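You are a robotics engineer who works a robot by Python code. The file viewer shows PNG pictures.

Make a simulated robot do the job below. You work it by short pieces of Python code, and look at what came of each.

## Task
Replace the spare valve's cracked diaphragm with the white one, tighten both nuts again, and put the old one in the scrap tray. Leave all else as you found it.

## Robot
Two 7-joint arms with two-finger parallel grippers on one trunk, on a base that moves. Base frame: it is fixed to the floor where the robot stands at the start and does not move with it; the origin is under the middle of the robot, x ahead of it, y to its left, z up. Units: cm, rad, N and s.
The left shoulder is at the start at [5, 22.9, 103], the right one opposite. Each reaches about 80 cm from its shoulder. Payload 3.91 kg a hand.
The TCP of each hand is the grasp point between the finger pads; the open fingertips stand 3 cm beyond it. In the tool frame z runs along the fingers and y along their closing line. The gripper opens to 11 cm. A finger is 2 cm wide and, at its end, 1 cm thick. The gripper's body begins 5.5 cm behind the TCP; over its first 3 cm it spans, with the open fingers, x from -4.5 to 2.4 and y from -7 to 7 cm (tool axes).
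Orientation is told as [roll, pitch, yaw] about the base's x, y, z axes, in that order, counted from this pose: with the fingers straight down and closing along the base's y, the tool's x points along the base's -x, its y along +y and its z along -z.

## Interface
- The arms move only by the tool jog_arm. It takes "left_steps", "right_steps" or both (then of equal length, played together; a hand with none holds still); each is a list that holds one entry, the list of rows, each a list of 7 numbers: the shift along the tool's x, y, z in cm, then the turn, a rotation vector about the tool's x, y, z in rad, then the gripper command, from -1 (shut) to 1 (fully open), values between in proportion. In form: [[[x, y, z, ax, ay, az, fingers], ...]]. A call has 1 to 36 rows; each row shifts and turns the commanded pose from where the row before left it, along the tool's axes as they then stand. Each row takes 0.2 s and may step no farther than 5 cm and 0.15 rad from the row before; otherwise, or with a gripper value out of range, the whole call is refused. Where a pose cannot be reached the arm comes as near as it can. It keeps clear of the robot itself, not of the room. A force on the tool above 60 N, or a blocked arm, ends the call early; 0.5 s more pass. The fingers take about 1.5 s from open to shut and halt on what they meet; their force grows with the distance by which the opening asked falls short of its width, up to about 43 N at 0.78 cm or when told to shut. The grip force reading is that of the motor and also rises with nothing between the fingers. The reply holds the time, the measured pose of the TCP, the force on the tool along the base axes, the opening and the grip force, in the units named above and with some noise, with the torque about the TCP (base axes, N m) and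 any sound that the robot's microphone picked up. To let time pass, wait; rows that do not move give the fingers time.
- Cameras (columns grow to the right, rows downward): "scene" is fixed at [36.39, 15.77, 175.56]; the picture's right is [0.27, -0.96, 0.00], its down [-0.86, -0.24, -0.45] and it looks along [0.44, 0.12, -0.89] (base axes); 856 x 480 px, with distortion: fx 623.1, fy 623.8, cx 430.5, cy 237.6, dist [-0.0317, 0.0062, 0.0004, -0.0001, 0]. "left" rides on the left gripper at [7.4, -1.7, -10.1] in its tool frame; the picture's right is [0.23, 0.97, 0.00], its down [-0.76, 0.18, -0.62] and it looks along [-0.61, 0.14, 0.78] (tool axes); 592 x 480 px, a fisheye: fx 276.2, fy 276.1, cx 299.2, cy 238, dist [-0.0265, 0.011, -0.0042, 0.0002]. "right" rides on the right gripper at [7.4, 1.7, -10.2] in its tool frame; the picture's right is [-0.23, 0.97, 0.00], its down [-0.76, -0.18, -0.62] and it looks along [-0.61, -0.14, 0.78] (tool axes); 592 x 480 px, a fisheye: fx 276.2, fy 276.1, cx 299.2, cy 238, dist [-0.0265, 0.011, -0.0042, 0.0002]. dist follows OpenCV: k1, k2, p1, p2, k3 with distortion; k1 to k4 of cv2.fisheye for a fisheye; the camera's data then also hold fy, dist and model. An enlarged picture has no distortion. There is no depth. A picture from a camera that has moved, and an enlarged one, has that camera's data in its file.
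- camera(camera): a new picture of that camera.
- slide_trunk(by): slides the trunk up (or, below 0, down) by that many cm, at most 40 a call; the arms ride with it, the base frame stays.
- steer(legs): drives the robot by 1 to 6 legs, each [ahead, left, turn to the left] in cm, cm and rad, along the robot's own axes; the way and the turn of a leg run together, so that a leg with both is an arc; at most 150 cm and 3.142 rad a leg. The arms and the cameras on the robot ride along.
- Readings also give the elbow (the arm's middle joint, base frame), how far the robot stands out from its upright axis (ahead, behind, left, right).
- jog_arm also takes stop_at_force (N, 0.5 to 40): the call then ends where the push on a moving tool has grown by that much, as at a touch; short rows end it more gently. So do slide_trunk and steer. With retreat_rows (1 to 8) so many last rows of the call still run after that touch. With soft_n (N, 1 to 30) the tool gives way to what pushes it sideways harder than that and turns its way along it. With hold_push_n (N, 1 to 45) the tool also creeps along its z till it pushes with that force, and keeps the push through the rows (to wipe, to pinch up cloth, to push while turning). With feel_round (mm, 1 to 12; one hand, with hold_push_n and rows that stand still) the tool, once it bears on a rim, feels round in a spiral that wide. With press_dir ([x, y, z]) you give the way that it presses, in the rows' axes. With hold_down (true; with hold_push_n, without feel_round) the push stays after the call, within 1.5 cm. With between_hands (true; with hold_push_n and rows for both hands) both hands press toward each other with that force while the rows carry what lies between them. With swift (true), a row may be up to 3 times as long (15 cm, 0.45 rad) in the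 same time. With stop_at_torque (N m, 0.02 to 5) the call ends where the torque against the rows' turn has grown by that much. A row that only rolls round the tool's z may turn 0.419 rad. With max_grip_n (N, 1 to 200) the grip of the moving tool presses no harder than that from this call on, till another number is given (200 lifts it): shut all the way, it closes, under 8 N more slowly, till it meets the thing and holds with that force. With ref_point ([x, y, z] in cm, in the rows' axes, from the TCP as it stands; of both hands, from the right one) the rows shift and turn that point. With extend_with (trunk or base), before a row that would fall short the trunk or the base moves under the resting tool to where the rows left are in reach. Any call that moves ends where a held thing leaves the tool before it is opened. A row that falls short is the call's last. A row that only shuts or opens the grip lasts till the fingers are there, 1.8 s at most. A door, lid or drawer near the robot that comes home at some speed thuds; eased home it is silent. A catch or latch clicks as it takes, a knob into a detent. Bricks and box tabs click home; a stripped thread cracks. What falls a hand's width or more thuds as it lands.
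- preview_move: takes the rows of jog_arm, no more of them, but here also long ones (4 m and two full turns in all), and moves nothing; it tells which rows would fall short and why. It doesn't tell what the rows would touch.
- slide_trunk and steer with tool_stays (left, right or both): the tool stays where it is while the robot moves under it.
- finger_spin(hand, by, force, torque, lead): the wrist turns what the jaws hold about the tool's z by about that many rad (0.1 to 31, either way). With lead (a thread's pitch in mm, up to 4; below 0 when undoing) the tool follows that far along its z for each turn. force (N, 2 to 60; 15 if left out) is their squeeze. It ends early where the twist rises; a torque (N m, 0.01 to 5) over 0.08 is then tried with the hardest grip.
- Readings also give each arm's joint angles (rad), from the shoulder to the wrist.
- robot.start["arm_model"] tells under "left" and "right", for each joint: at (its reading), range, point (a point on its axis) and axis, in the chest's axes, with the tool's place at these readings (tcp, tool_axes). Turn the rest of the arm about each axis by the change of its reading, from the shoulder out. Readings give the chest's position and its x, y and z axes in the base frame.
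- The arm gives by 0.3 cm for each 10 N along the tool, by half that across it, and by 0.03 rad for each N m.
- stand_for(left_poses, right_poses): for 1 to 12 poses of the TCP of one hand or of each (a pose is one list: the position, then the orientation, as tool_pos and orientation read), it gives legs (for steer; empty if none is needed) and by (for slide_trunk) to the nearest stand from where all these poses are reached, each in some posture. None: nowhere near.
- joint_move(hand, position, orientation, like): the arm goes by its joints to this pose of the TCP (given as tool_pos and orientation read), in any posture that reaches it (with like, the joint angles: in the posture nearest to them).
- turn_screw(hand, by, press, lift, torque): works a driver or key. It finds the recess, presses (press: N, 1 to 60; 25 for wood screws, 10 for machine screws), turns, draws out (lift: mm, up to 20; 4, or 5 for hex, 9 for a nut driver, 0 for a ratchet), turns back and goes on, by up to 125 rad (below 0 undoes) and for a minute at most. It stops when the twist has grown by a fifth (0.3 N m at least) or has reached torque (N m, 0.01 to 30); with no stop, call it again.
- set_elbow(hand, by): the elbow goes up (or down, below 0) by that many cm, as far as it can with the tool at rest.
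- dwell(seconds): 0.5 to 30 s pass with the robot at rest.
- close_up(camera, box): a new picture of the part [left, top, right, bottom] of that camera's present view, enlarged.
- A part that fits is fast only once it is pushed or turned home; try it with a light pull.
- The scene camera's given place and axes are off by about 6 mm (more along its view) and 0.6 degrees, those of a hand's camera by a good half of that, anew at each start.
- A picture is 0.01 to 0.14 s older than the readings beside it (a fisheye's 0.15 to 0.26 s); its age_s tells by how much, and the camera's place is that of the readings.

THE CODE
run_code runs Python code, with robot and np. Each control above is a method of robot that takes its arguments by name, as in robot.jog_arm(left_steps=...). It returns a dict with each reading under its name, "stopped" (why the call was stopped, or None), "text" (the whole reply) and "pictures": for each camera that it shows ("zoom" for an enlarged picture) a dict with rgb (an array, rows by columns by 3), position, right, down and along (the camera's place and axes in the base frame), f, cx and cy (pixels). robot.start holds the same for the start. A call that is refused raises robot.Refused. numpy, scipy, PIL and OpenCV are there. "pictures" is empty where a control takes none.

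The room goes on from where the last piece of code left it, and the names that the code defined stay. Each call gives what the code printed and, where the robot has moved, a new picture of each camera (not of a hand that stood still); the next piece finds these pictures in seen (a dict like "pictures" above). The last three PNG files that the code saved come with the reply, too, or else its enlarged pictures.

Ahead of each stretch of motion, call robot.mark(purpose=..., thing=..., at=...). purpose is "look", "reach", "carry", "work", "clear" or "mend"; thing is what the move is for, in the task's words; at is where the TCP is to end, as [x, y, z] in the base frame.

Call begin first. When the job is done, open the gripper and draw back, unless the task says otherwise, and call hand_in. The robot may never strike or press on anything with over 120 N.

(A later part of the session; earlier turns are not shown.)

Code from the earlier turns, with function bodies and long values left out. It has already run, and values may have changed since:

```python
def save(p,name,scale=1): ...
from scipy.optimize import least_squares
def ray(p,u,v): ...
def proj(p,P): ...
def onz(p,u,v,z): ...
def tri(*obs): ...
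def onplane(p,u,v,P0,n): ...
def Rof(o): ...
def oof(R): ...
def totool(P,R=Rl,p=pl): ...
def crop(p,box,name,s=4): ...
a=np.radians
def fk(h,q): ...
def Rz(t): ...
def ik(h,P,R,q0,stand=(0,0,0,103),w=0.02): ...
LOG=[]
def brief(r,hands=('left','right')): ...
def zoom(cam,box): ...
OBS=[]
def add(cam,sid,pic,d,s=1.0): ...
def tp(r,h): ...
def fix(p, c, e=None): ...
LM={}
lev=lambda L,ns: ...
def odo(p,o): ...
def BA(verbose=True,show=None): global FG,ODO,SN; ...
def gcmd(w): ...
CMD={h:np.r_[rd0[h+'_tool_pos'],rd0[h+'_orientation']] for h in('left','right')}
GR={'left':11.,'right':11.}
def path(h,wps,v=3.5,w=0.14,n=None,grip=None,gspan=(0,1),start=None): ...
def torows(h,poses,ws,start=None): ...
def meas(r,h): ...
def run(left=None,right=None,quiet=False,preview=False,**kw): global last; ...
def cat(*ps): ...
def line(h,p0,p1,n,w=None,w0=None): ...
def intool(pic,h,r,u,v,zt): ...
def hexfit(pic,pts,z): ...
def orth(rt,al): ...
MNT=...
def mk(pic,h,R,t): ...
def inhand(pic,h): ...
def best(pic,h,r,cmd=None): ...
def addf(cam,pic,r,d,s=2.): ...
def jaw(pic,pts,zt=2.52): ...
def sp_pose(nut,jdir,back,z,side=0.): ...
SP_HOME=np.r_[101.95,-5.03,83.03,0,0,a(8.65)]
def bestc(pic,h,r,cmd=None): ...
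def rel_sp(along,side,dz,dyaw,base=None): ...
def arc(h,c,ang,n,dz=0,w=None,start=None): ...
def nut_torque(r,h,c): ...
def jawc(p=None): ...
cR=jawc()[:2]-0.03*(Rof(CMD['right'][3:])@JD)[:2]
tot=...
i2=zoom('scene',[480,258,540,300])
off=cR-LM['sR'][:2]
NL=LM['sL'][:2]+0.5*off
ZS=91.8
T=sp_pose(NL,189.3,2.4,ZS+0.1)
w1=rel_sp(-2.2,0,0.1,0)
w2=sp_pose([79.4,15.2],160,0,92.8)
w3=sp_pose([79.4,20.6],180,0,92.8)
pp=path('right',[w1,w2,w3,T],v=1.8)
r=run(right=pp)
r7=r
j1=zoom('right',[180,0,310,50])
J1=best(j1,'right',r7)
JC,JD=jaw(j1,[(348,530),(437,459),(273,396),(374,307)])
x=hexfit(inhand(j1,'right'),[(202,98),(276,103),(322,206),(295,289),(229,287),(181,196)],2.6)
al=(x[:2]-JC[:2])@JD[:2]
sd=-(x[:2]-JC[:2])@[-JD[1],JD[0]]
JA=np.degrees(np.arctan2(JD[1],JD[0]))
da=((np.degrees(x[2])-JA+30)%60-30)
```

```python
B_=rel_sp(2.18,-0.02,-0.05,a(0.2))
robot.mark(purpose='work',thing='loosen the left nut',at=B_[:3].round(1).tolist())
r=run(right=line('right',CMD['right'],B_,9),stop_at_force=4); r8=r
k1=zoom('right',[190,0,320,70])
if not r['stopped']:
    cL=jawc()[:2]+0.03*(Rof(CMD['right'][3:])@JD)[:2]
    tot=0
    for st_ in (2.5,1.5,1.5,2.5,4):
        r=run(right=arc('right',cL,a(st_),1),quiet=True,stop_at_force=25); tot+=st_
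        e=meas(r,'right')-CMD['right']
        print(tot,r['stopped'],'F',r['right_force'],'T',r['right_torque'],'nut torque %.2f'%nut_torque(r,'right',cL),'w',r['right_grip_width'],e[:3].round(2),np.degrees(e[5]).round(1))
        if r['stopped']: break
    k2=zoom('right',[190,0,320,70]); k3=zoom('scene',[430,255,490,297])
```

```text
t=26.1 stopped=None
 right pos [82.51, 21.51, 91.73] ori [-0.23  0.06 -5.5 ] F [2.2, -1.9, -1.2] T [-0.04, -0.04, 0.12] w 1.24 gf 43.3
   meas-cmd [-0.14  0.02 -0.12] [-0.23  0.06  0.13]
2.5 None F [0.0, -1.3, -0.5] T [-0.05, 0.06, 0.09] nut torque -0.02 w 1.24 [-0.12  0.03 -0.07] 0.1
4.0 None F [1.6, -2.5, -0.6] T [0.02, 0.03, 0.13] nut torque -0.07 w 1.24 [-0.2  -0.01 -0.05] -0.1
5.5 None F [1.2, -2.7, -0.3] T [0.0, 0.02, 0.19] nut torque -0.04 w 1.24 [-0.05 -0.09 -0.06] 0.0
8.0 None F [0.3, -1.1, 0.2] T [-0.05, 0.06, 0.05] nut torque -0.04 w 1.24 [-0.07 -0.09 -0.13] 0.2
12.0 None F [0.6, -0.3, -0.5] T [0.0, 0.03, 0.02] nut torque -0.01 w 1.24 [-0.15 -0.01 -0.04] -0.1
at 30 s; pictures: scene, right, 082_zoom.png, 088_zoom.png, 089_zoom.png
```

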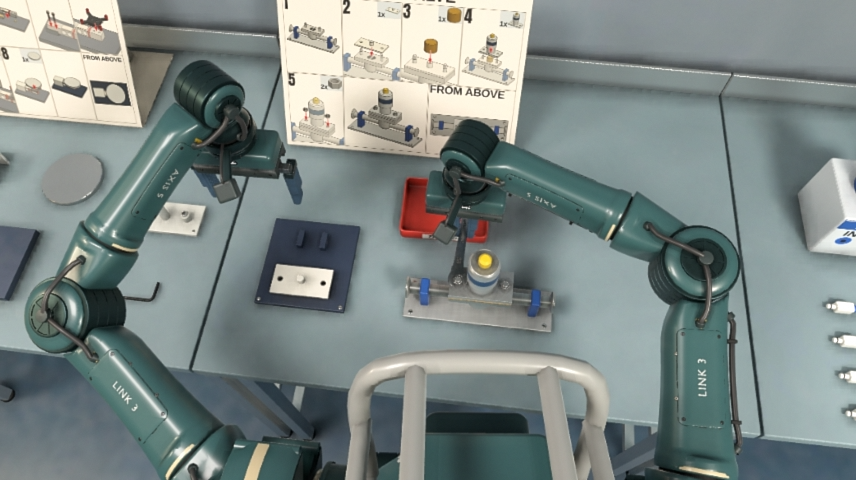

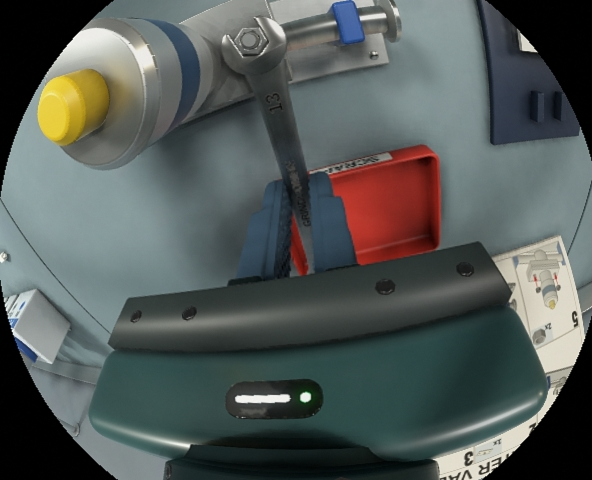

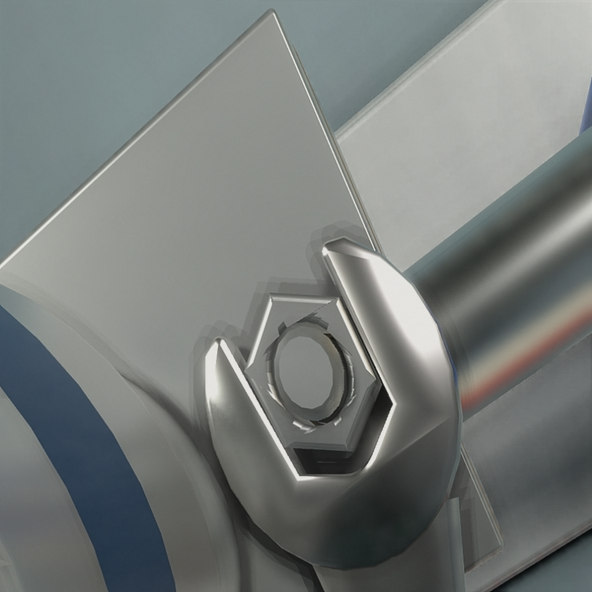

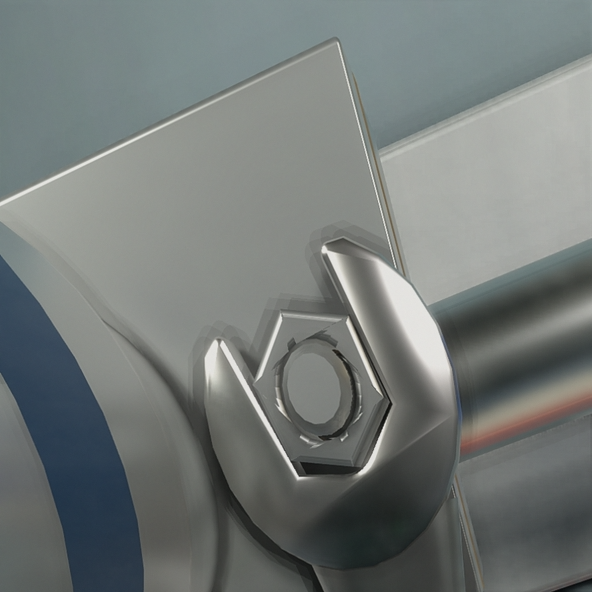

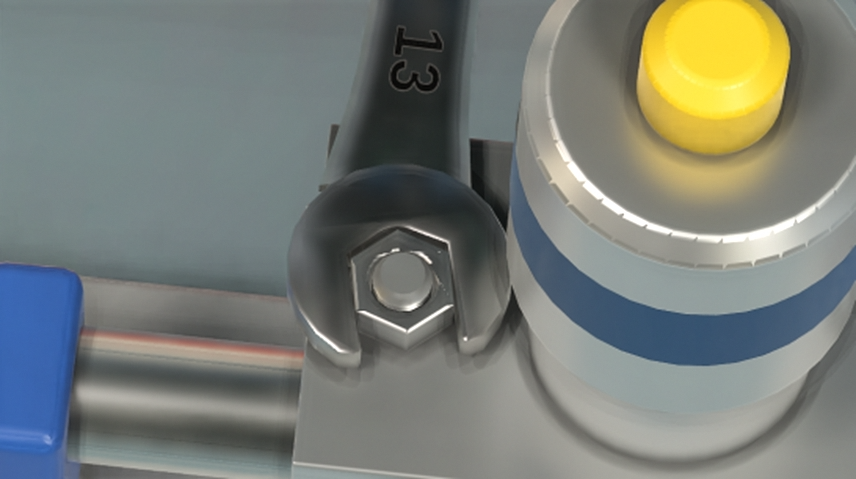

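```python
def anchor(h,k=1,gain=1.0):
    L=[l for l in LOG if l[0]==h and not l[6]][-k:]
    e=np.mean([l[2]-l[1] for l in L],0); CMD[h]=CMD[h]+gain*e; return e
print(anchor('right',5))
def pad(x,n,front=0,h=None):
    P,W=x
    if front: P=np.vstack([np.tile(CMD[h],(front,1)),P]); W=np.r_[np.full(front,GR[h]),W]
    k=n-len(P)
    if k>0: P=np.vstack([P,np.tile(P[-1],(k,1))]); W=np.r_[W,np.full(k,W[-1])]
    return P,W
CMD['left']=np.r_[75.40,52.63,101.43,-0.001,-0.001,0.164]
VD=np.degrees(np.arctan2(*(LM['sL']-LM['sR'])[1::-1])); print('valve axis',VD)
u=np.array([np.cos(a(VD)),np.sin(a(VD))]); NL=LM['sL'][:2].copy(); NR=LM['sR'][:2].copy()
hp=SP_HOME.copy(); hp[2]=83.08
w1=rel_sp(-2.3,0,0.1,0); w2=rel_sp(-5.5,-1,1.5,0)
hov=hp+[-0.3,0.3,3,0,0,0]
pr=path('right',[w1,w2,[96,5,92,a(8)],hov,hp],v=3.0)
pl=path('left',[[74,42,101,a(50)],[*(NL+7*u),96.5,a(VD-8)]],grip=2.4,n=len(pr[0])-4)
n=len(pr[0]); pl=pad(pl,n,4,'left')
run(left=pl,right=pr,preview=True)
robot.mark(purpose='carry',thing='spanner back to its place; left hand to the left nut',at=hp[:3].round(1).tolist())
r=run(left=pl,right=pr); r9=r
m1=zoom('left',[270,10,410,120]); m2=zoom('left',[240,140,370,270])
```

```text
[-0.117 -0.035 -0.07  -0.002  0.002  0.   ]
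valve axis 98.61662949330355
every row is in reach
t=33.6 stopped=None
 left pos [73.08, 29.09, 96.46] ori [ 0.23  0.11 90.7 ] F [0.5, 0.4, -0.6] T [-0.01, 0.02, 0.02] w 2.39 gf 0.0
   meas-cmd [ 0.1   0.13 -0.04] [0.23 0.11 0.08]
t=33.6 stopped=None
 right pos [101.93, -4.98, 83.01] ori [ 0.17 -0.06  8.48] F [0.2, 0.3, -0.1] T [-0.03, 0.04, 0.0] w 1.24 gf 43.3
   meas-cmd [-0.02  0.05 -0.07] [ 0.17 -0.06 -0.17]
at 34 s; pictures: scene, right, left, 093_zoom.png, 094_zoom.png
```

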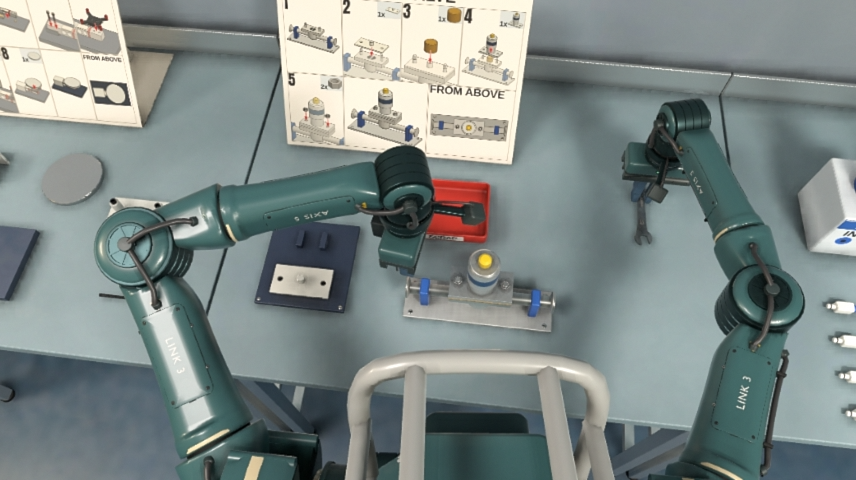

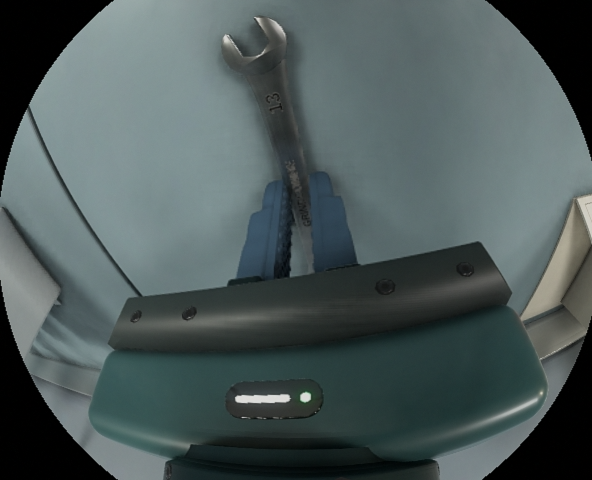

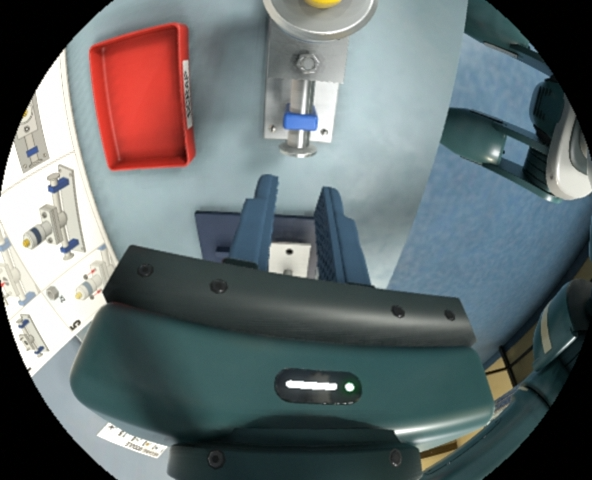

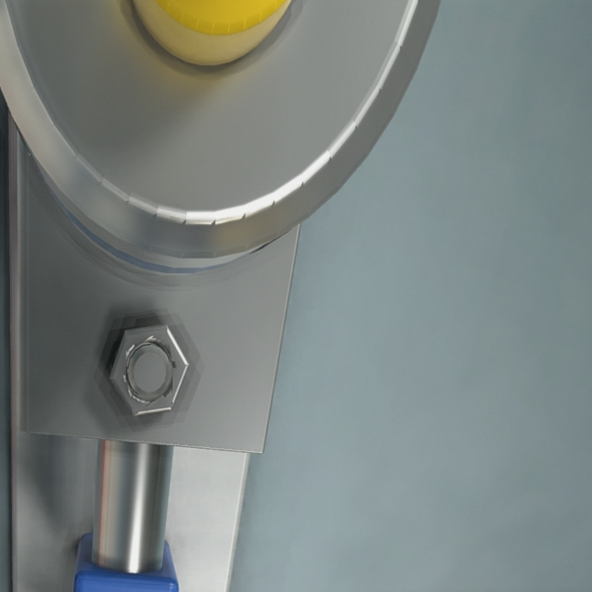

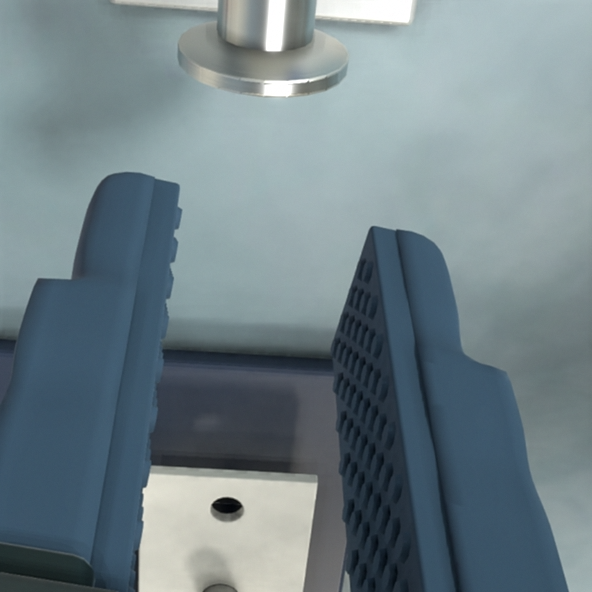

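```python
m3=zoom('left',[262,45,352,150])
M1=best(m1,'left',r9,CMD['left']); M2=best(m2,'left',r9,CMD['left'])
add('left','l9',M1,dict(sL=(150,371),fNL=(263,452),fFL=(22,432)),1.5)
add('left','l9',M2,dict(wNL=(318,476),whL=(227,509)),1.5)
addf('left',m2,r9,{(1,-1):(180,183),(1,1):(372,226),(-1,1):(331,351)},1.5)
BA(show=['sL','sR','fNL','fFL','wk','whL','whR','yt']); print(SN['l9'])
zn=LM['fNL'][2]+0.65
xL=hexfit(fix(M1,'left',SN['l9']),[(126,328),(166,323),(189,363),(173,409),(134,414),(111,373)],zn)
p=fix(M1,'left',SN['l9'])
for zb_ in (95.6,96.0,96.3):
    pts=np.array([onz(p,*q,zb_) for q in [(5,95),(75,205),(175,258),(300,222),(400,95),(438,10)]])[:,:2]
    s=least_squares(lambda x:np.linalg.norm(pts-x[:2],axis=1)-x[2],[74.5,18.5,2.3]); print(zb_,s.x,np.abs(s.fun).max())
print((LM['sL']+LM['sR'])/2)
```

```text
rms 8.207317286886253 finger [0.989 0.082 3.076] odo [-0.018  0.14   0.   ]
scene [ 0.117 -0.147  0.531] [ 0.575 -0.103  0.312]
left [ 0.217  0.01  -0.845] [-0.527 -0.414 -0.262]
right [ 0.05   0.09  -0.052] [-0.418 -0.314 -0.057]
sL [74.062 22.028 89.614] [0.037 0.037 0.096]
sR [75.121 14.986 89.615] [0.037 0.036 0.096]
fNL [71.471 22.844 88.661] [0.041 0.041 0.097]
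fFL [76.368 23.589 88.662] [0.042 0.04  0.097]
wk [70.331 47.071 83.276] [0.064 0.058 0.133]
whL [69.803 50.607 82.117] [0.067 0.063 0.11 ]
whR [70.873 43.507 82.118] [0.062 0.055 0.11 ]
yt [74.487 18.56  97.731] [0.073 0.043 0.229]
  big left l9 sL [3.163 1.296]
  big left l9 fNL [-2.436 -2.467]
  big left l9 fFL [ 6.38  -2.665]
  big left l9 wNL [-16.148 119.098]
  big left l9 whL [-2.331 79.091]
[ 0.004 -0.025  1.56   0.01  -0.    -0.016]
nut [74.161 22.005] corner dir 19.6 R 0.795 rms 0.015
95.6 [74.663 18.01   2.56 ] 0.025159234209941594
96.0 [74.668 18.105  2.483] 0.024396854856587158
96.3 [74.672 18.176  2.424] 0.023825070051837205
[74.592 18.507 89.614]
at 34 s; pictures: 096_zoom.png
```

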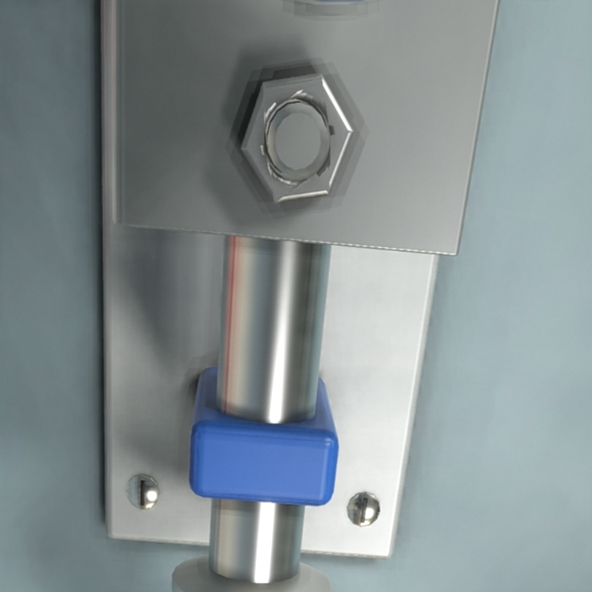

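```python
OBS[:]=[o for o in OBS if not (o[1]=='l9' and o[3] in('wNL','whL'))]
add('left','l9',M2,dict(wNR=(318,476),whR=(227,509)),1.5)
M3=best(m3,'left',r9,CMD['left'])
add('left','l9',M3,dict(vNL=(364,509),sL=(298,139),fNL=(457,254)),2)
BA(show=['sL','sR','fNL','fFL','wk','whL','whR','yt']); print(SN['l9'])
zn=LM['fNL'][2]+0.65
xL=hexfit(fix(M3,'left',SN['l9']),[(262,82),(322,74),(353,130),(328,194),(276,202),(243,146)],zn)
p=fix(M1,'left',SN['l9'])
for zb_ in (95.6,96.0,96.3):
    pts=np.array([onz(p,*q,zb_) for q in [(5,95),(75,205),(175,258),(300,222),(400,95),(438,10)]])[:,:2]
    s=least_squares(lambda x:np.linalg.norm(pts-x[:2],axis=1)-x[2],[74.5,18.5,2.3]); print(zb_,s.x,np.abs(s.fun).max())
print((LM['sL']+LM['sR'])/2)
xR=hexfit(fix(i2,'scene'),[(362,250),(416,269),(436,316),(389,353),(334,336),(321,286)],zn)
```

```text
rms 0.7256630266457264 finger [0.982 0.07  3.049] odo [0.06  0.041 0.001]
scene [ 0.368 -0.196  0.422] [ 0.529 -0.234  0.258]
left [ 0.144  0.145 -0.781] [-0.078 -0.177 -0.156]
right [ 0.021  0.128 -0.01 ] [-0.311 -0.201 -0.098]
sL [74.082 21.99  89.55 ] [0.035 0.035 0.094]
sR [75.142 14.929 89.552] [0.035 0.034 0.094]
fNL [71.495 22.772 88.587] [0.036 0.037 0.094]
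fFL [76.347 23.541 88.589] [0.038 0.037 0.094]
wk [70.277 47.058 83.259] [0.057 0.059 0.13 ]
whL [69.749 50.609 82.118] [0.06  0.064 0.106]
whR [70.794 43.491 82.119] [0.055 0.055 0.106]
yt [74.523 18.499 97.667] [0.072 0.041 0.226]
  big left l9 wNR [-3.213  2.711]
[-0.067  0.169  0.085  0.002  0.    -0.005]
nut [74.116 22.003] corner dir 20.5 R 0.739 rms 0.013
95.6 [74.651 18.488  2.29 ] 0.023483900577133898
96.0 [74.656 18.59   2.213] 0.022685080186102713
96.3 [74.66  18.667  2.154] 0.022085964940487646
[74.612 18.459 89.551]
nut [75.199 14.888] corner dir 26.9 R 0.752 rms 0.024
at 34 s; pictures: none, as the robot has not moved
```

```python
OBS[:]=[o for o in OBS if not (o[1]=='l9' and o[3]=='wNR')]
add('left','l9',M2,dict(wNR=(317,483)),2.5)
BA(show=['sL','sR','fNL']); print(SN['l9'])
NL=LM['sL'][:2].copy(); NR=LM['sR'][:2].copy()
E0=0.55
def npose(N,yaw,z,e=None):
    e=E0 if e is None else e
    return np.r_[N[0]+e*np.cos(yaw),N[1]+e*np.sin(yaw),z,0,0,yaw]
print(anchor('left',1,0.6))
T=npose(NL,a(80.3),92.3)
pl=path('left',[npose(NL,a(83),94.3,1.6),T],v=1.5,grip=2.2)
n=len(pl[0])
pr=cat(line('right',CMD['right'],CMD['right'],2,w=3.0),path('right',[CMD['right']+[0,0,3,0,0,0],CMD['right']+[-4,0,9,0,0,-0.1]],n=n-2))
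pr=(pr[0],np.full(n,3.0))
robot.mark(purpose='reach',thing='left nut; right hand lets the spanner go',at=npose(NL,a(80.3),91.7)[:3].round(1).tolist())
r=run(left=pl,right=pr)
r=run(left=line('left',CMD['left'],npose(NL,a(80.3),91.2),11),stop_at_force=2.5); r10=r
n1=zoom('left',[240,130,370,260]); n2=zoom('scene',[420,240,520,320])
```

```text
rms 0.6779197561419752 finger [0.981 0.069 3.049] odo [ 0.061  0.07  -0.   ]
scene [ 0.38  -0.186  0.417] [ 0.539 -0.242  0.272]
left [ 0.139  0.151 -0.778] [-0.056 -0.161 -0.166]
right [ 0.017  0.131 -0.012] [-0.302 -0.186 -0.088]
sL [74.082 21.992 89.559] [0.035 0.035 0.093]
sR [75.141 14.93  89.56 ] [0.035 0.034 0.093]
fNL [71.496 22.771 88.595] [0.036 0.037 0.093]
  big left l9 whR [-3.544  0.311]
[-0.071  0.181  0.053  0.001  0.    -0.003]
[ 0.1    0.129 -0.04   0.004  0.002  0.001]
t=35.7 stopped=None
 left pos [74.04, 22.28, 92.3] ori [ 0.23 -0.11 80.5 ] F [0.3, 0.1, -0.2] T [0.01, 0.02, -0.03] w 2.27 gf 0.0
   meas-cmd [-0.13 -0.25  0.  ] [ 0.23 -0.11  0.2 ]
t=35.7 stopped=None
 right pos [97.91, -4.88, 91.94] ori [ 0.34 -0.11  2.86] F [0.5, 0.1, 0.5] T [0.04, -0.07, 0.02] w 3.02 gf 0.0
   meas-cmd [-0.04  0.15 -0.14] [ 0.34 -0.11 -0.06]
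t=38.0 stopped=stopped in row 9 (left hand): the force on the tool changed by as much as was asked; the commanded pose now lies on the row's line, as far along as the tool got
 left pos [74.26, 22.38, 91.72] ori [ 0.11 -0.11 80.5 ] F [-0.4, 0.2, 0.0] T [0.0, -0.01, -0.01] w 2.26 gf 0.0
   meas-cmd [0. 0. 0.] [0. 0. 0.]
at 38 s; pictures: scene, right, left, 099_zoom.png, 100_zoom.png
```

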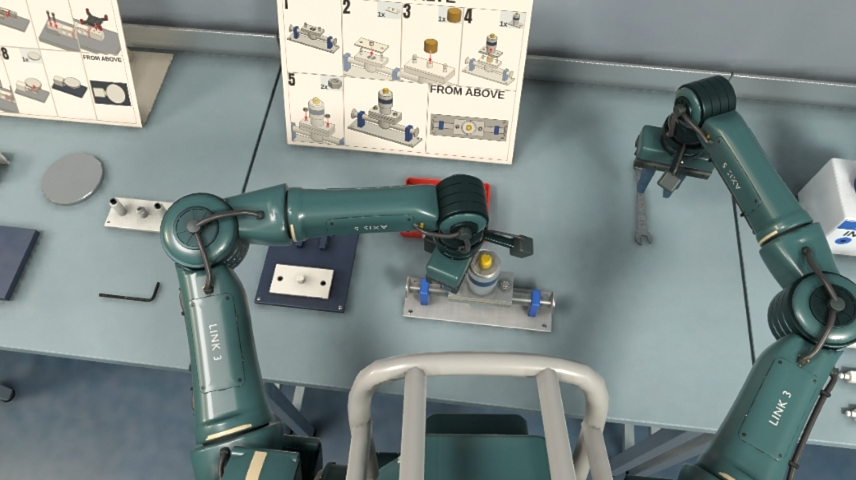

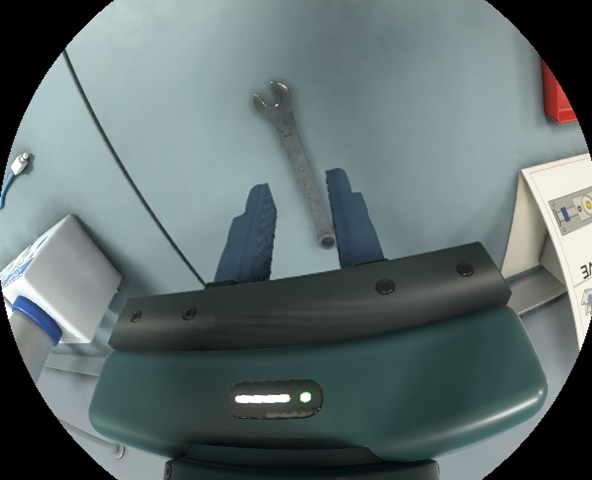

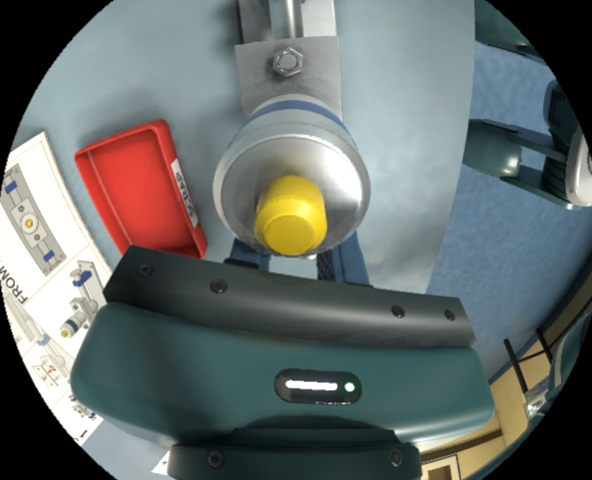

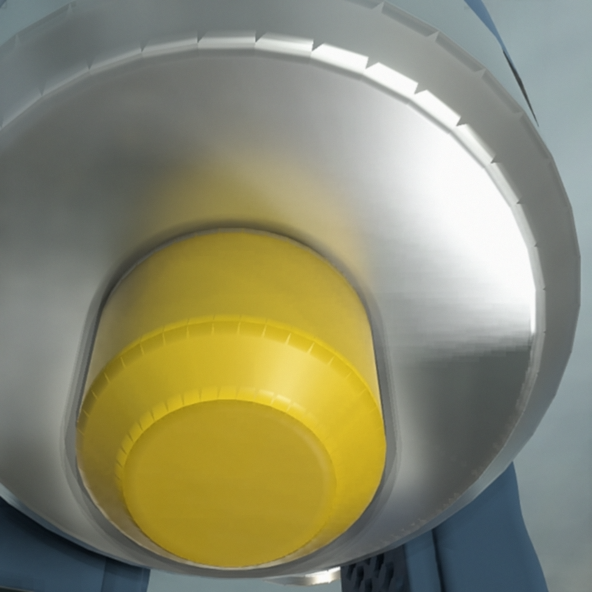

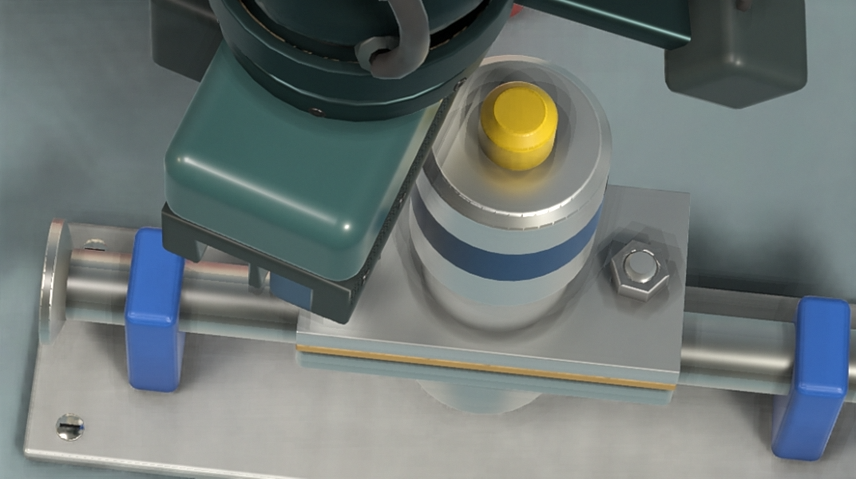

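```python
n3=zoom('left',[228,20,348,110])
```

```text
at 38 s; pictures: 102_zoom.png
```

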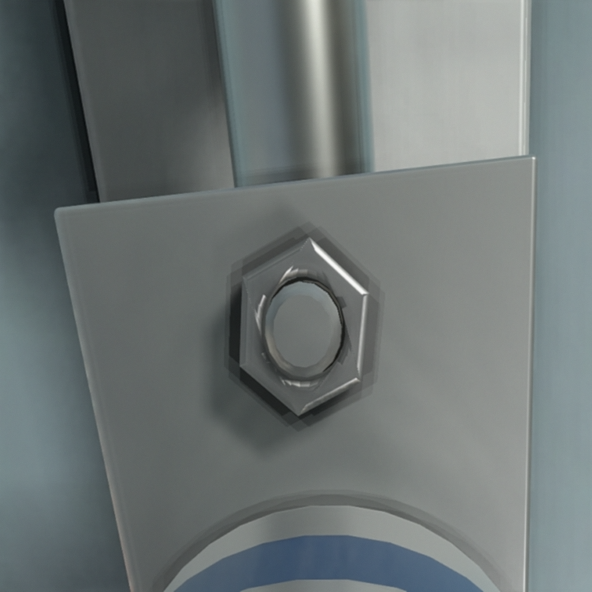

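```python
N3=best(n3,'left',r10); N1=best(n1,'left',r10)
add('left','l10',N3,dict(sR=(305,331),fNR=(535,155),fFR=(53,208)),1.5)
add('left','l10',N1,dict(yt=(228,484)),5)
BA(show=['sL','sR','fNL','yt']); print(SN['l10'])
def toolpose(pic,h,sid):
    q=fix(pic,np.zeros(6),SN[sid]); B=np.array([q['right'],q['down'],q['along']]).T; R=B@MNT[h][1].T
    return np.r_[q['position']-R@MNT[h][0],oof(R)]
P=toolpose(N3,'left','l10'); print('tool',P[:3],np.degrees(P[3:]))
print('nut in tool',Rof(P[3:]).T@(LM['sL']-P[:3]))
xR=hexfit(fix(N3,'left',SN['l10']),[(308,237),(367,291),(361,379),(299,417),(241,364),(244,277)],LM['fNL'][2]+0.65)
```

```text
rms 0.6686824713009276 finger [0.981 0.068 3.043] odo [ 0.056  0.065 -0.   ]
scene [ 0.377 -0.083  0.412] [ 0.592 -0.239  0.269]
left [ 0.136  0.158 -0.772] [-0.039 -0.149 -0.172]
right [ 0.017  0.143 -0.01 ] [-0.265 -0.19  -0.088]
sL [74.075 21.986 89.548] [0.031 0.032 0.088]
sR [75.131 14.922 89.55 ] [0.029 0.029 0.088]
fNL [71.489 22.764 88.585] [0.032 0.034 0.088]
yt [74.6   18.509 97.417] [0.035 0.035 0.101]
  big left l9 whR [-3.596  0.344]
[ 0.014  0.026 -0.002  0.    -0.     0.   ]
tool [74.269 22.437 91.765] [ 0.118 -0.162 80.508]
nut in tool [0.483 0.112 2.216]
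nut [75.16  14.921] corner dir 28.3 R 0.742 rms 0.01
at 38 s; pictures: none, as the robot has not moved
```

```python
CMD['left']=P.copy()
NUT={'left':LM['sL'][:2].copy(),'right':LM['sR'][:2].copy()}
ZN={'left':91.82}
WG=1.05; WO=2.0
T=npose(NUT['left'],a(80.3),ZN['left'])
robot.mark(purpose='work',thing='unscrew the left nut',at=T[:3].round(1).tolist())
def hold(h,p,w,n=1): return np.tile(p,(n,1)),np.full(n,float(w))
r=run(left=cat(line('left',CMD['left'],T,1),hold('left',T,WG,1),hold('left',T,WG,2)))
def ftool(r,h): return Rof(r[h+'_orientation']).T@np.array(r[h+'_force'])
print(ftool(r,'left'))
if np.linalg.norm(r['left_force'])<8 and 1.15<r['left_grip_width']<1.4:
    x=arc('left',NUT['left'],a(128.6-80.3),7,dz=0.017)
    r=run(left=cat(x,hold('left',x[0][-1],WG,2)),stop_at_force=10); print(ftool(r,'left'),nut_torque(r,'left',NUT['left']))
n2=zoom('scene',[420,240,520,320])
```

```text
t=39.1 stopped=None
 left pos [74.04, 22.61, 91.74] ori [-0.29  0.11 79.98] F [1.5, -0.5, -0.1] T [-0.03, -0.1, 0.02] w 1.26 gf 8.3
   meas-cmd [-0.13  0.08 -0.08] [-0.29  0.11 -0.32]
[ 0.231 -1.564  0.108]
t=41.1 stopped=None
 left pos [73.67, 22.51, 91.88] ori [ -0.17   0.34 128.51] F [3.5, -0.9, 0.1] T [-0.04, -0.02, 0.0] w 1.26 gf 7.8
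   meas-cmd [-0.06  0.09  0.04] [-0.17  0.34 -0.09]
[ 2.884 -2.178 -0.076] -0.014693522603568208
at 41 s; pictures: scene, left, 105_zoom.png
```

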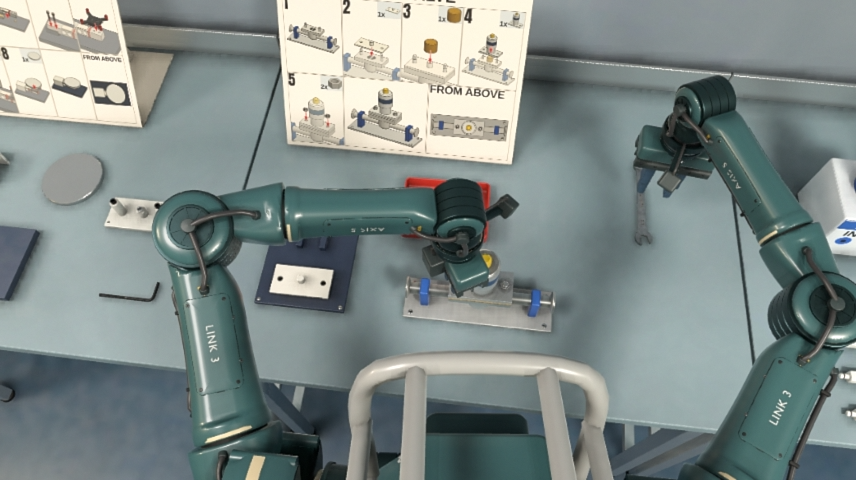

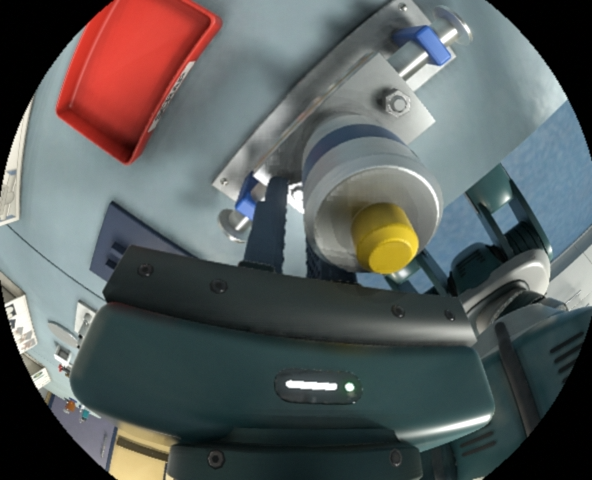

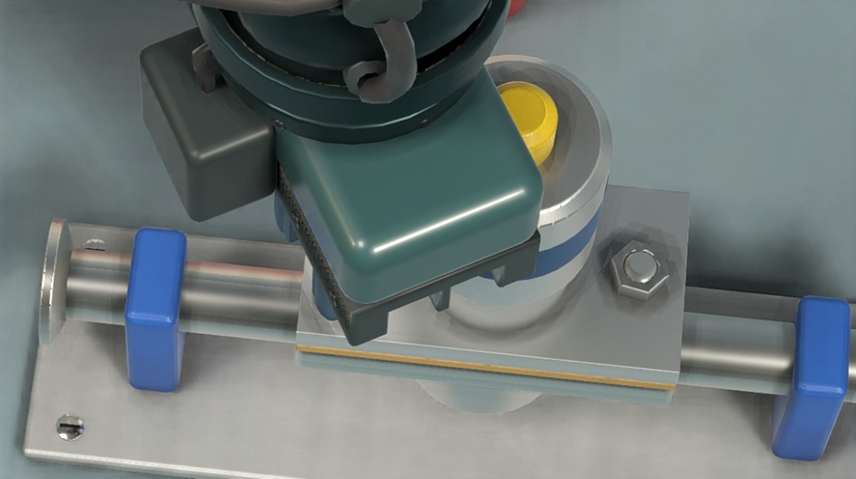

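```python
MID={'left':a(98.6),'right':a(-81.4)}
STR={'left':48.3/60,'right':0}
PITCH=0.125
def stroke(h,sgn,pull=0.0,trim=(0,0),wg=None,nb=3,nt=4,still=2,dz=None,**kw):
    """hand stands at the end of a stroke (sgn=+1 anticlockwise), holding. open, go back, shut, turn."""
    global last
    wg=WG if wg is None else wg; o=gcmd(WO); c=gcmd(wg); rows=[[0,0,0,0,0,0,o]]
    p=CMD[h]; R=Rof(p[3:]); N=NUT[h]+trim
    p0=npose(N,p[5],ZN[h]); d=R.T@(p0[:3]-p[:3])
    if np.linalg.norm(d[:2])>0.004: rows.append([d[0],d[1],0,0,0,0,o])
    else: N=NUT[h]
    back=p[5]-(MID[h]-sgn*np.pi/6)
    rows+=[[0,0,d[2]/nb,0,0,back/nb,o]]*nb+[[0,0,0,0,0,0,c]]
    dz=sgn*PITCH/6 if dz is None else dz
    rows+=[[0,0,-(dz+pull)/nt,0,0,-sgn*np.pi/3/nt,c]]*nt+[[0,0,0,0,0,0,c]]*still
    r=robot.jog_arm(**{h+'_steps':[[[float(v) for v in x] for x in rows]]},ref_point=[E0,0,0],**kw); last=r
    NUT[h]=N; ZN[h]+=dz; CMD[h]=npose(N,MID[h]+sgn*np.pi/6,ZN[h]+pull); GR[h]=wg; STR[h]+=sgn
    m=meas(r,h); e=m-CMD[h]
    LOG.append((h,CMD[h].copy(),m,r[h+'_force'],r[h+'_torque'],r[h+'_grip_width'],r['stopped']))
    print('%.1f t=%.1f'%(STR[h],r['t']),'F',r[h+'_force'],'Tz',r[h+'_torque'][2],'w',r[h+'_grip_width'],'gf',r[h+'_grip_force'],'z %.2f'%CMD[h][2],'err',e[:3].round(2),np.degrees(e[5]).round(1),r['stopped'] or '')
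    if r['stopped']: CMD[h]=m
    return r
r=stroke('left',1,trim=(0.04,-0.01))
r=stroke('left',1)
o1=zoom('left',[265,160,335,230])
```

```text
1.8 t=44.9 F [1.2, -0.4, 0.2] Tz 0.03 w 1.26 gf 8.9 z 91.84 err [-0.12  0.12  0.07] -0.0 
2.8 t=48.1 F [0.5, 0.4, -0.2] Tz 0.05 w 1.26 gf 8.6 z 91.86 err [-0.06  0.05 -0.04] 0.1
at 48 s; pictures: scene, 109_zoom.png
```

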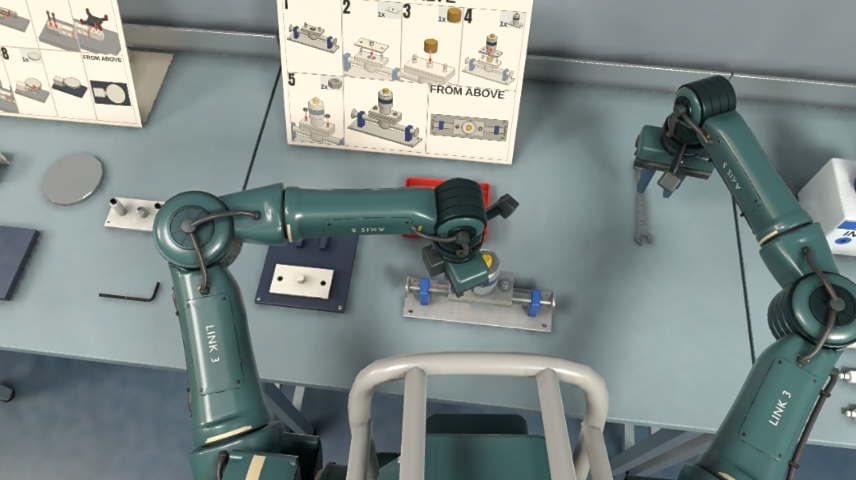

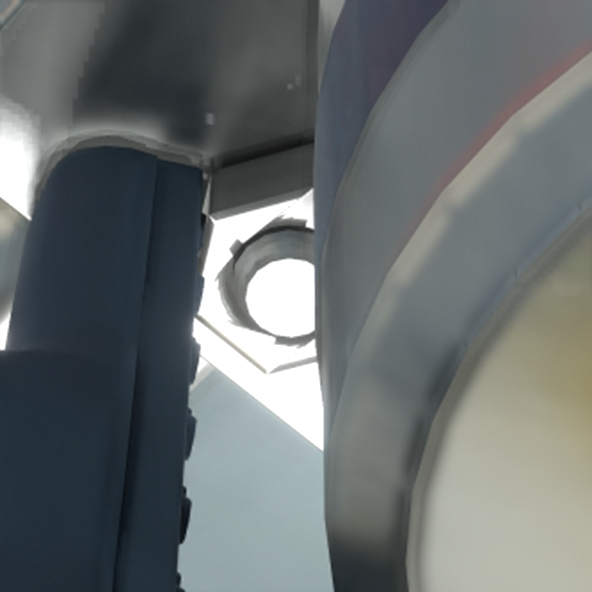

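```python
def undo(h,nmax,pull=0.09):
    for k in range(nmax):
        r=stroke(h,1,pull=pull)
        if r['stopped'] or not 1.18<r[h+'_grip_width']<1.36 or np.linalg.norm(r[h+'_force'][:2])>6: print('odd'); return r
        if r[h+'_force'][2]>-1.0: print('no pull felt'); return r
    return r
r=undo('left',10)
o2=zoom('left',[265,160,335,230])
```

```text
3.8 t=51.3 F [0.5, -0.5, -3.1] Tz -0.01 w 1.26 gf 8.3 z 91.97 err [-0.04  0.02 -0.11] -0.0 
4.8 t=55.0 F [0.4, -0.3, -3.6] Tz 0.05 w 1.26 gf 8.8 z 91.99 err [-0.04  0.04 -0.17] -0.4 
5.8 t=58.2 F [0.0, -1.1, -2.0] Tz -0.01 w 1.26 gf 9.0 z 92.01 err [-0.11  0.05  0.04] -0.0 
6.8 t=61.4 F [0.6, -0.9, -2.2] Tz -0.01 w 1.25 gf 8.2 z 92.03 err [-0.21  0.14 -0.07] -0.1 
7.8 t=64.7 F [-0.3, -0.9, -2.8] Tz -0.02 w 1.26 gf 9.1 z 92.06 err [-0.21  0.14 -0.1 ] -0.1 
8.8 t=67.9 F [-0.2, 0.6, -0.4] Tz -0.02 w 1.26 gf 8.4 z 92.08 err [-0.22  0.15 -0.13] -0.1 
no pull felt
at 68 s; pictures: scene, 117_zoom.png
```

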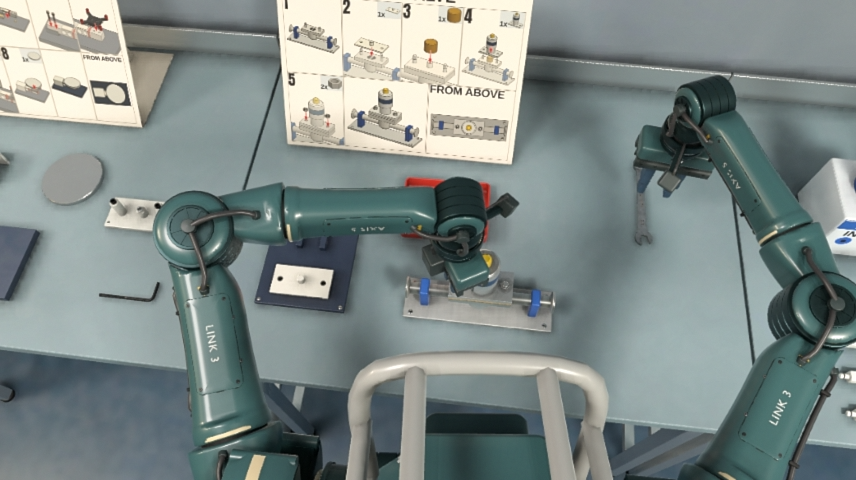

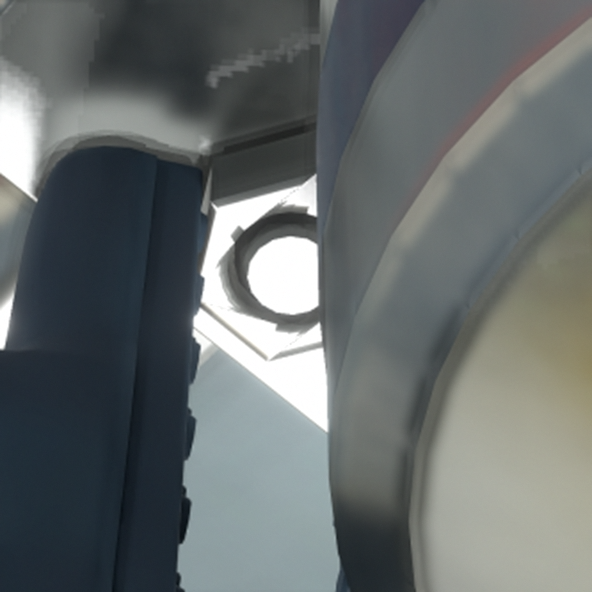

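```python
def nut_in_hand(pic,h,pts,zt):
    p=inhand(pic,h); return [onz(p,*q,zt)[:2].round(2) for q in pts]
print(nut_in_hand(o1,'left',[(215,218),(197,316),(270,373)],2.55)); print(nut_in_hand(o2,'left',[(215,207),(196,305),(270,360)],2.55))
FREE={'left':(CMD['left'].copy(),meas(r,'left'))}
robot.mark(purpose='carry',thing='left nut off its stud',at=(CMD['left'][:3]+[0,0,0.4]).round(1).tolist())
r=run(left=line('left',CMD['left'],CMD['left']+[0,0,0.4,0,0,0],4),stop_at_force=3)
o3=zoom('left',[265,160,335,230])
```

```text
[array([ 0.89, -0.59]), array([ 0.12, -0.56]), array([-0.21,  0.03])]
[array([ 0.96, -0.61]), array([ 0.21, -0.58]), array([-0.1 ,  0.01])]
t=69.0 stopped=stopped in row 3 (left hand): the force on the tool changed by as much as was asked; the commanded pose now lies on the row's line, as far along as the tool got
 left pos [73.55, 22.56, 91.96] ori [ -0.11   0.   128.23] F [-0.2, -0.3, 0.6] T [0.02, 0.03, -0.02] w 1.26 gf 8.6
   meas-cmd [0. 0. 0.] [0. 0. 0.]
at 69 s; pictures: scene, 120_zoom.png
```

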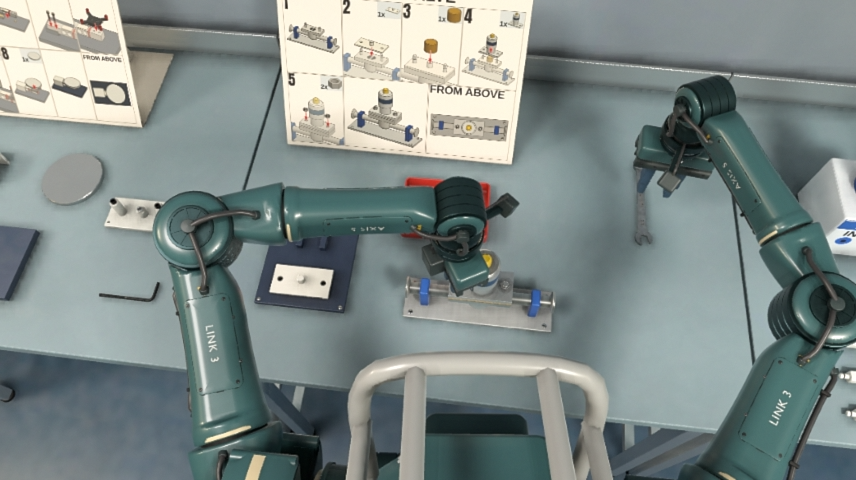

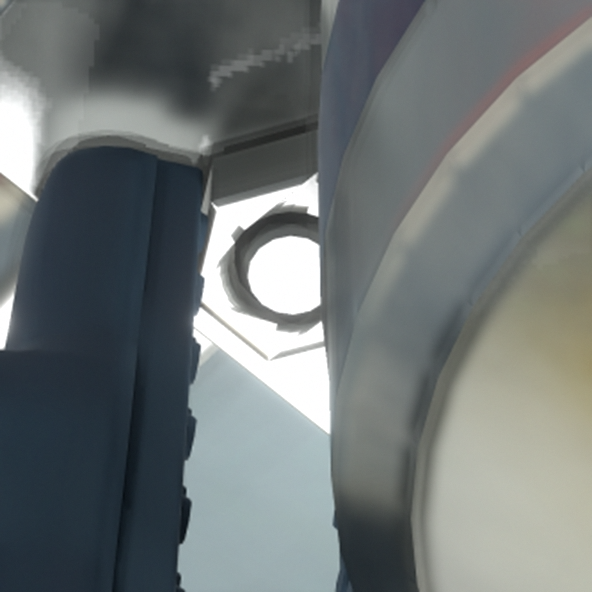

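```python
CMD['left']=np.r_[73.56,22.55,91.96,0,0,a(128.4)]; NUT['left']=np.array([73.97,22.05]); ZN['left']=91.98; WG=0.98
def stroke(h,sgn,pull=0.0,wg=None,nb=3,nt=4,still=2,dz=None,ang=np.pi/3,**kw):
    """hand stands at the end of a stroke (sgn=+1 anticlockwise). open, go back, shut, turn."""
    global last
    wg=WG if wg is None else wg; o=gcmd(WO); c=gcmd(wg); rows=[[0,0,0,0,0,0,o]]
    p=CMD[h].copy(); R=Rof(p[3:]); N=NUT[h].copy()
    p0=npose(N,p[5],ZN[h]); d=R.T@(p0[:3]-p[:3])
    if np.linalg.norm(d[:2])>0.05: rows.append([d[0],d[1],0,0,0,0,o])
    else: N=(p[:3]+R@[E0,0,0])[:2]
    back=p[5]-(MID[h]-sgn*np.pi/6)
    rows+=[[0,0,d[2]/nb,0,0,back/nb,o]]*nb+[[0,0,0,0,0,0,c]]
    dz=sgn*PITCH*ang/2/np.pi if dz is None else dz
    rows+=[[0,0,-(dz+pull)/nt,0,0,-sgn*ang/nt,c]]*nt+[[0,0,0,0,0,0,c]]*still
    r=robot.jog_arm(**{h+'_steps':[[[float(v) for v in x] for x in rows]]},ref_point=[E0,0,0],**kw); last=r
    ZN[h]+=dz; CMD[h]=npose(N,MID[h]-sgn*np.pi/6+sgn*ang,ZN[h]+pull); GR[h]=wg; STR[h]+=sgn*ang*3/np.pi
    m=meas(r,h); F=np.array(r[h+'_force']); e=m-CMD[h]; e[:3]-=F*[0.015,0.015,0.03]
    LOG.append((h,CMD[h].copy(),m,r[h+'_force'],r[h+'_torque'],r[h+'_grip_width'],r['stopped']))
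    print('%.1f t=%.1f'%(STR[h],r['t']),'F',r[h+'_force'],'Tz',r[h+'_torque'][2],'w',r[h+'_grip_width'],'gf',r[h+'_grip_force'],'z %.2f'%m[2],'err',e[:3].round(2),np.degrees(e[5]).round(1),'N',NUT[h].round(2),r['stopped'] or '')
    if r['stopped']: CMD[h]=m
    else:
        CMD[h][:3]+=0.25*e[:3]; CMD[h][5]+=0.25*e[5]; NUT[h]=NUT[h]+0.006*F[:2]
    return r
robot.mark(purpose='work',thing='unscrew the left nut',at=CMD['left'][:3].round(1).tolist())
r=undo('left',10,pull=0.15)
o4=zoom('left',[265,160,335,230])
```

```text
9.8 t=72.5 F [-0.4, 1.3, -2.9] Tz 0.04 w 1.23 gf 12.9 z 92.03 err [ 0.04 -0.08 -0.03] 0.1 N [73.97 22.05] 
10.8 t=75.7 F [-0.6, 1.8, -4.4] Tz 0.02 w 1.22 gf 15.1 z 92.03 err [ 0.04 -0.06 -0.01] 0.1 N [73.97 22.06] 
11.8 t=79.4 F [-1.5, -1.5, -3.9] Tz -0.02 w 1.23 gf 15.8 z 92.09 err [0.05 0.   0.01] 0.1 N [73.96 22.07] 
12.8 t=82.6 F [2.1, -1.6, -0.7] Tz 0.03 w 1.22 gf 14.5 z 92.12 err [-0.06  0.08 -0.07] 0.0 N [73.96 22.06] 
no pull felt
at 83 s; pictures: scene, 126_zoom.png
```

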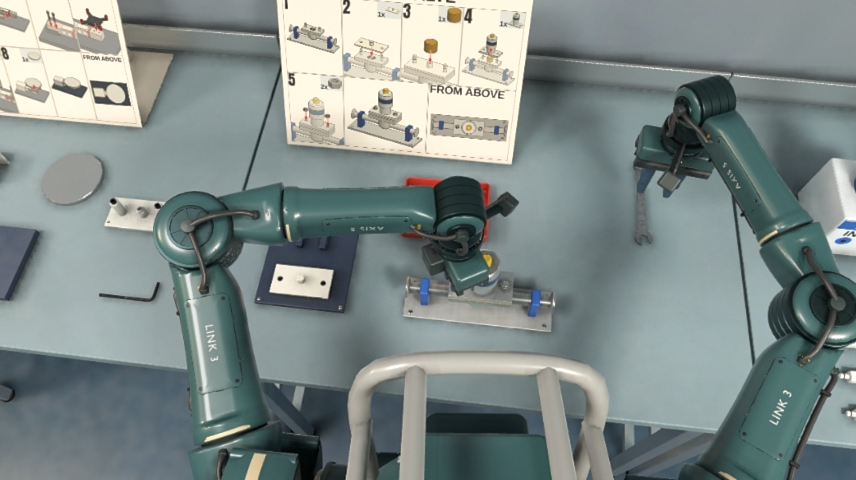

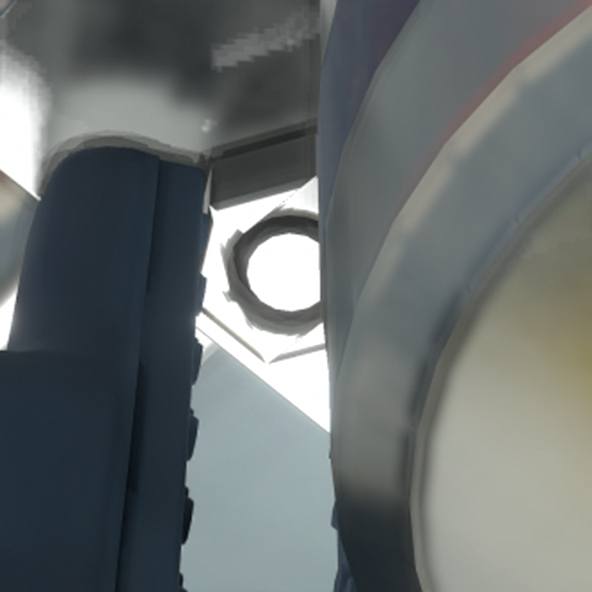

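```python
def undo(h,nmax,pull=0.18,need=2):
    c=0
    for k in range(nmax):
        r=stroke(h,1,pull=pull)
        if r['stopped'] or not 1.15<r[h+'_grip_width']<1.36 or np.linalg.norm(r[h+'_force'][:2])>7: print('odd'); return r
        c=c+1 if r[h+'_force'][2]>-1.0 else 0
        if c>=need: print('no pull felt'); return r
    return r
r=undo('left',9)
o5=zoom('left',[265,160,335,230])
```

```text
13.8 t=85.8 F [-1.3, 2.6, -5.2] Tz 0.04 w 1.22 gf 15.1 z 92.14 err [-0.03  0.04  0.03] 0.1 N [73.97 22.05] 
Traceback (most recent call last):
  File "code44", line 10, in <module>
    r=undo('left',9)
  File "code44", line 5, in undo
    r=stroke(h,1,pull=pull)
  File "code43", line 15, in stroke
    r=robot.jog_arm(**{h+'_steps':[[[float(v) for v in x] for x in rows]]},ref_point=[E0,0,0],**kw); last=r
Refused: row 2 steps farther than a row can; nothing moved
at 86 s; pictures: scene
```

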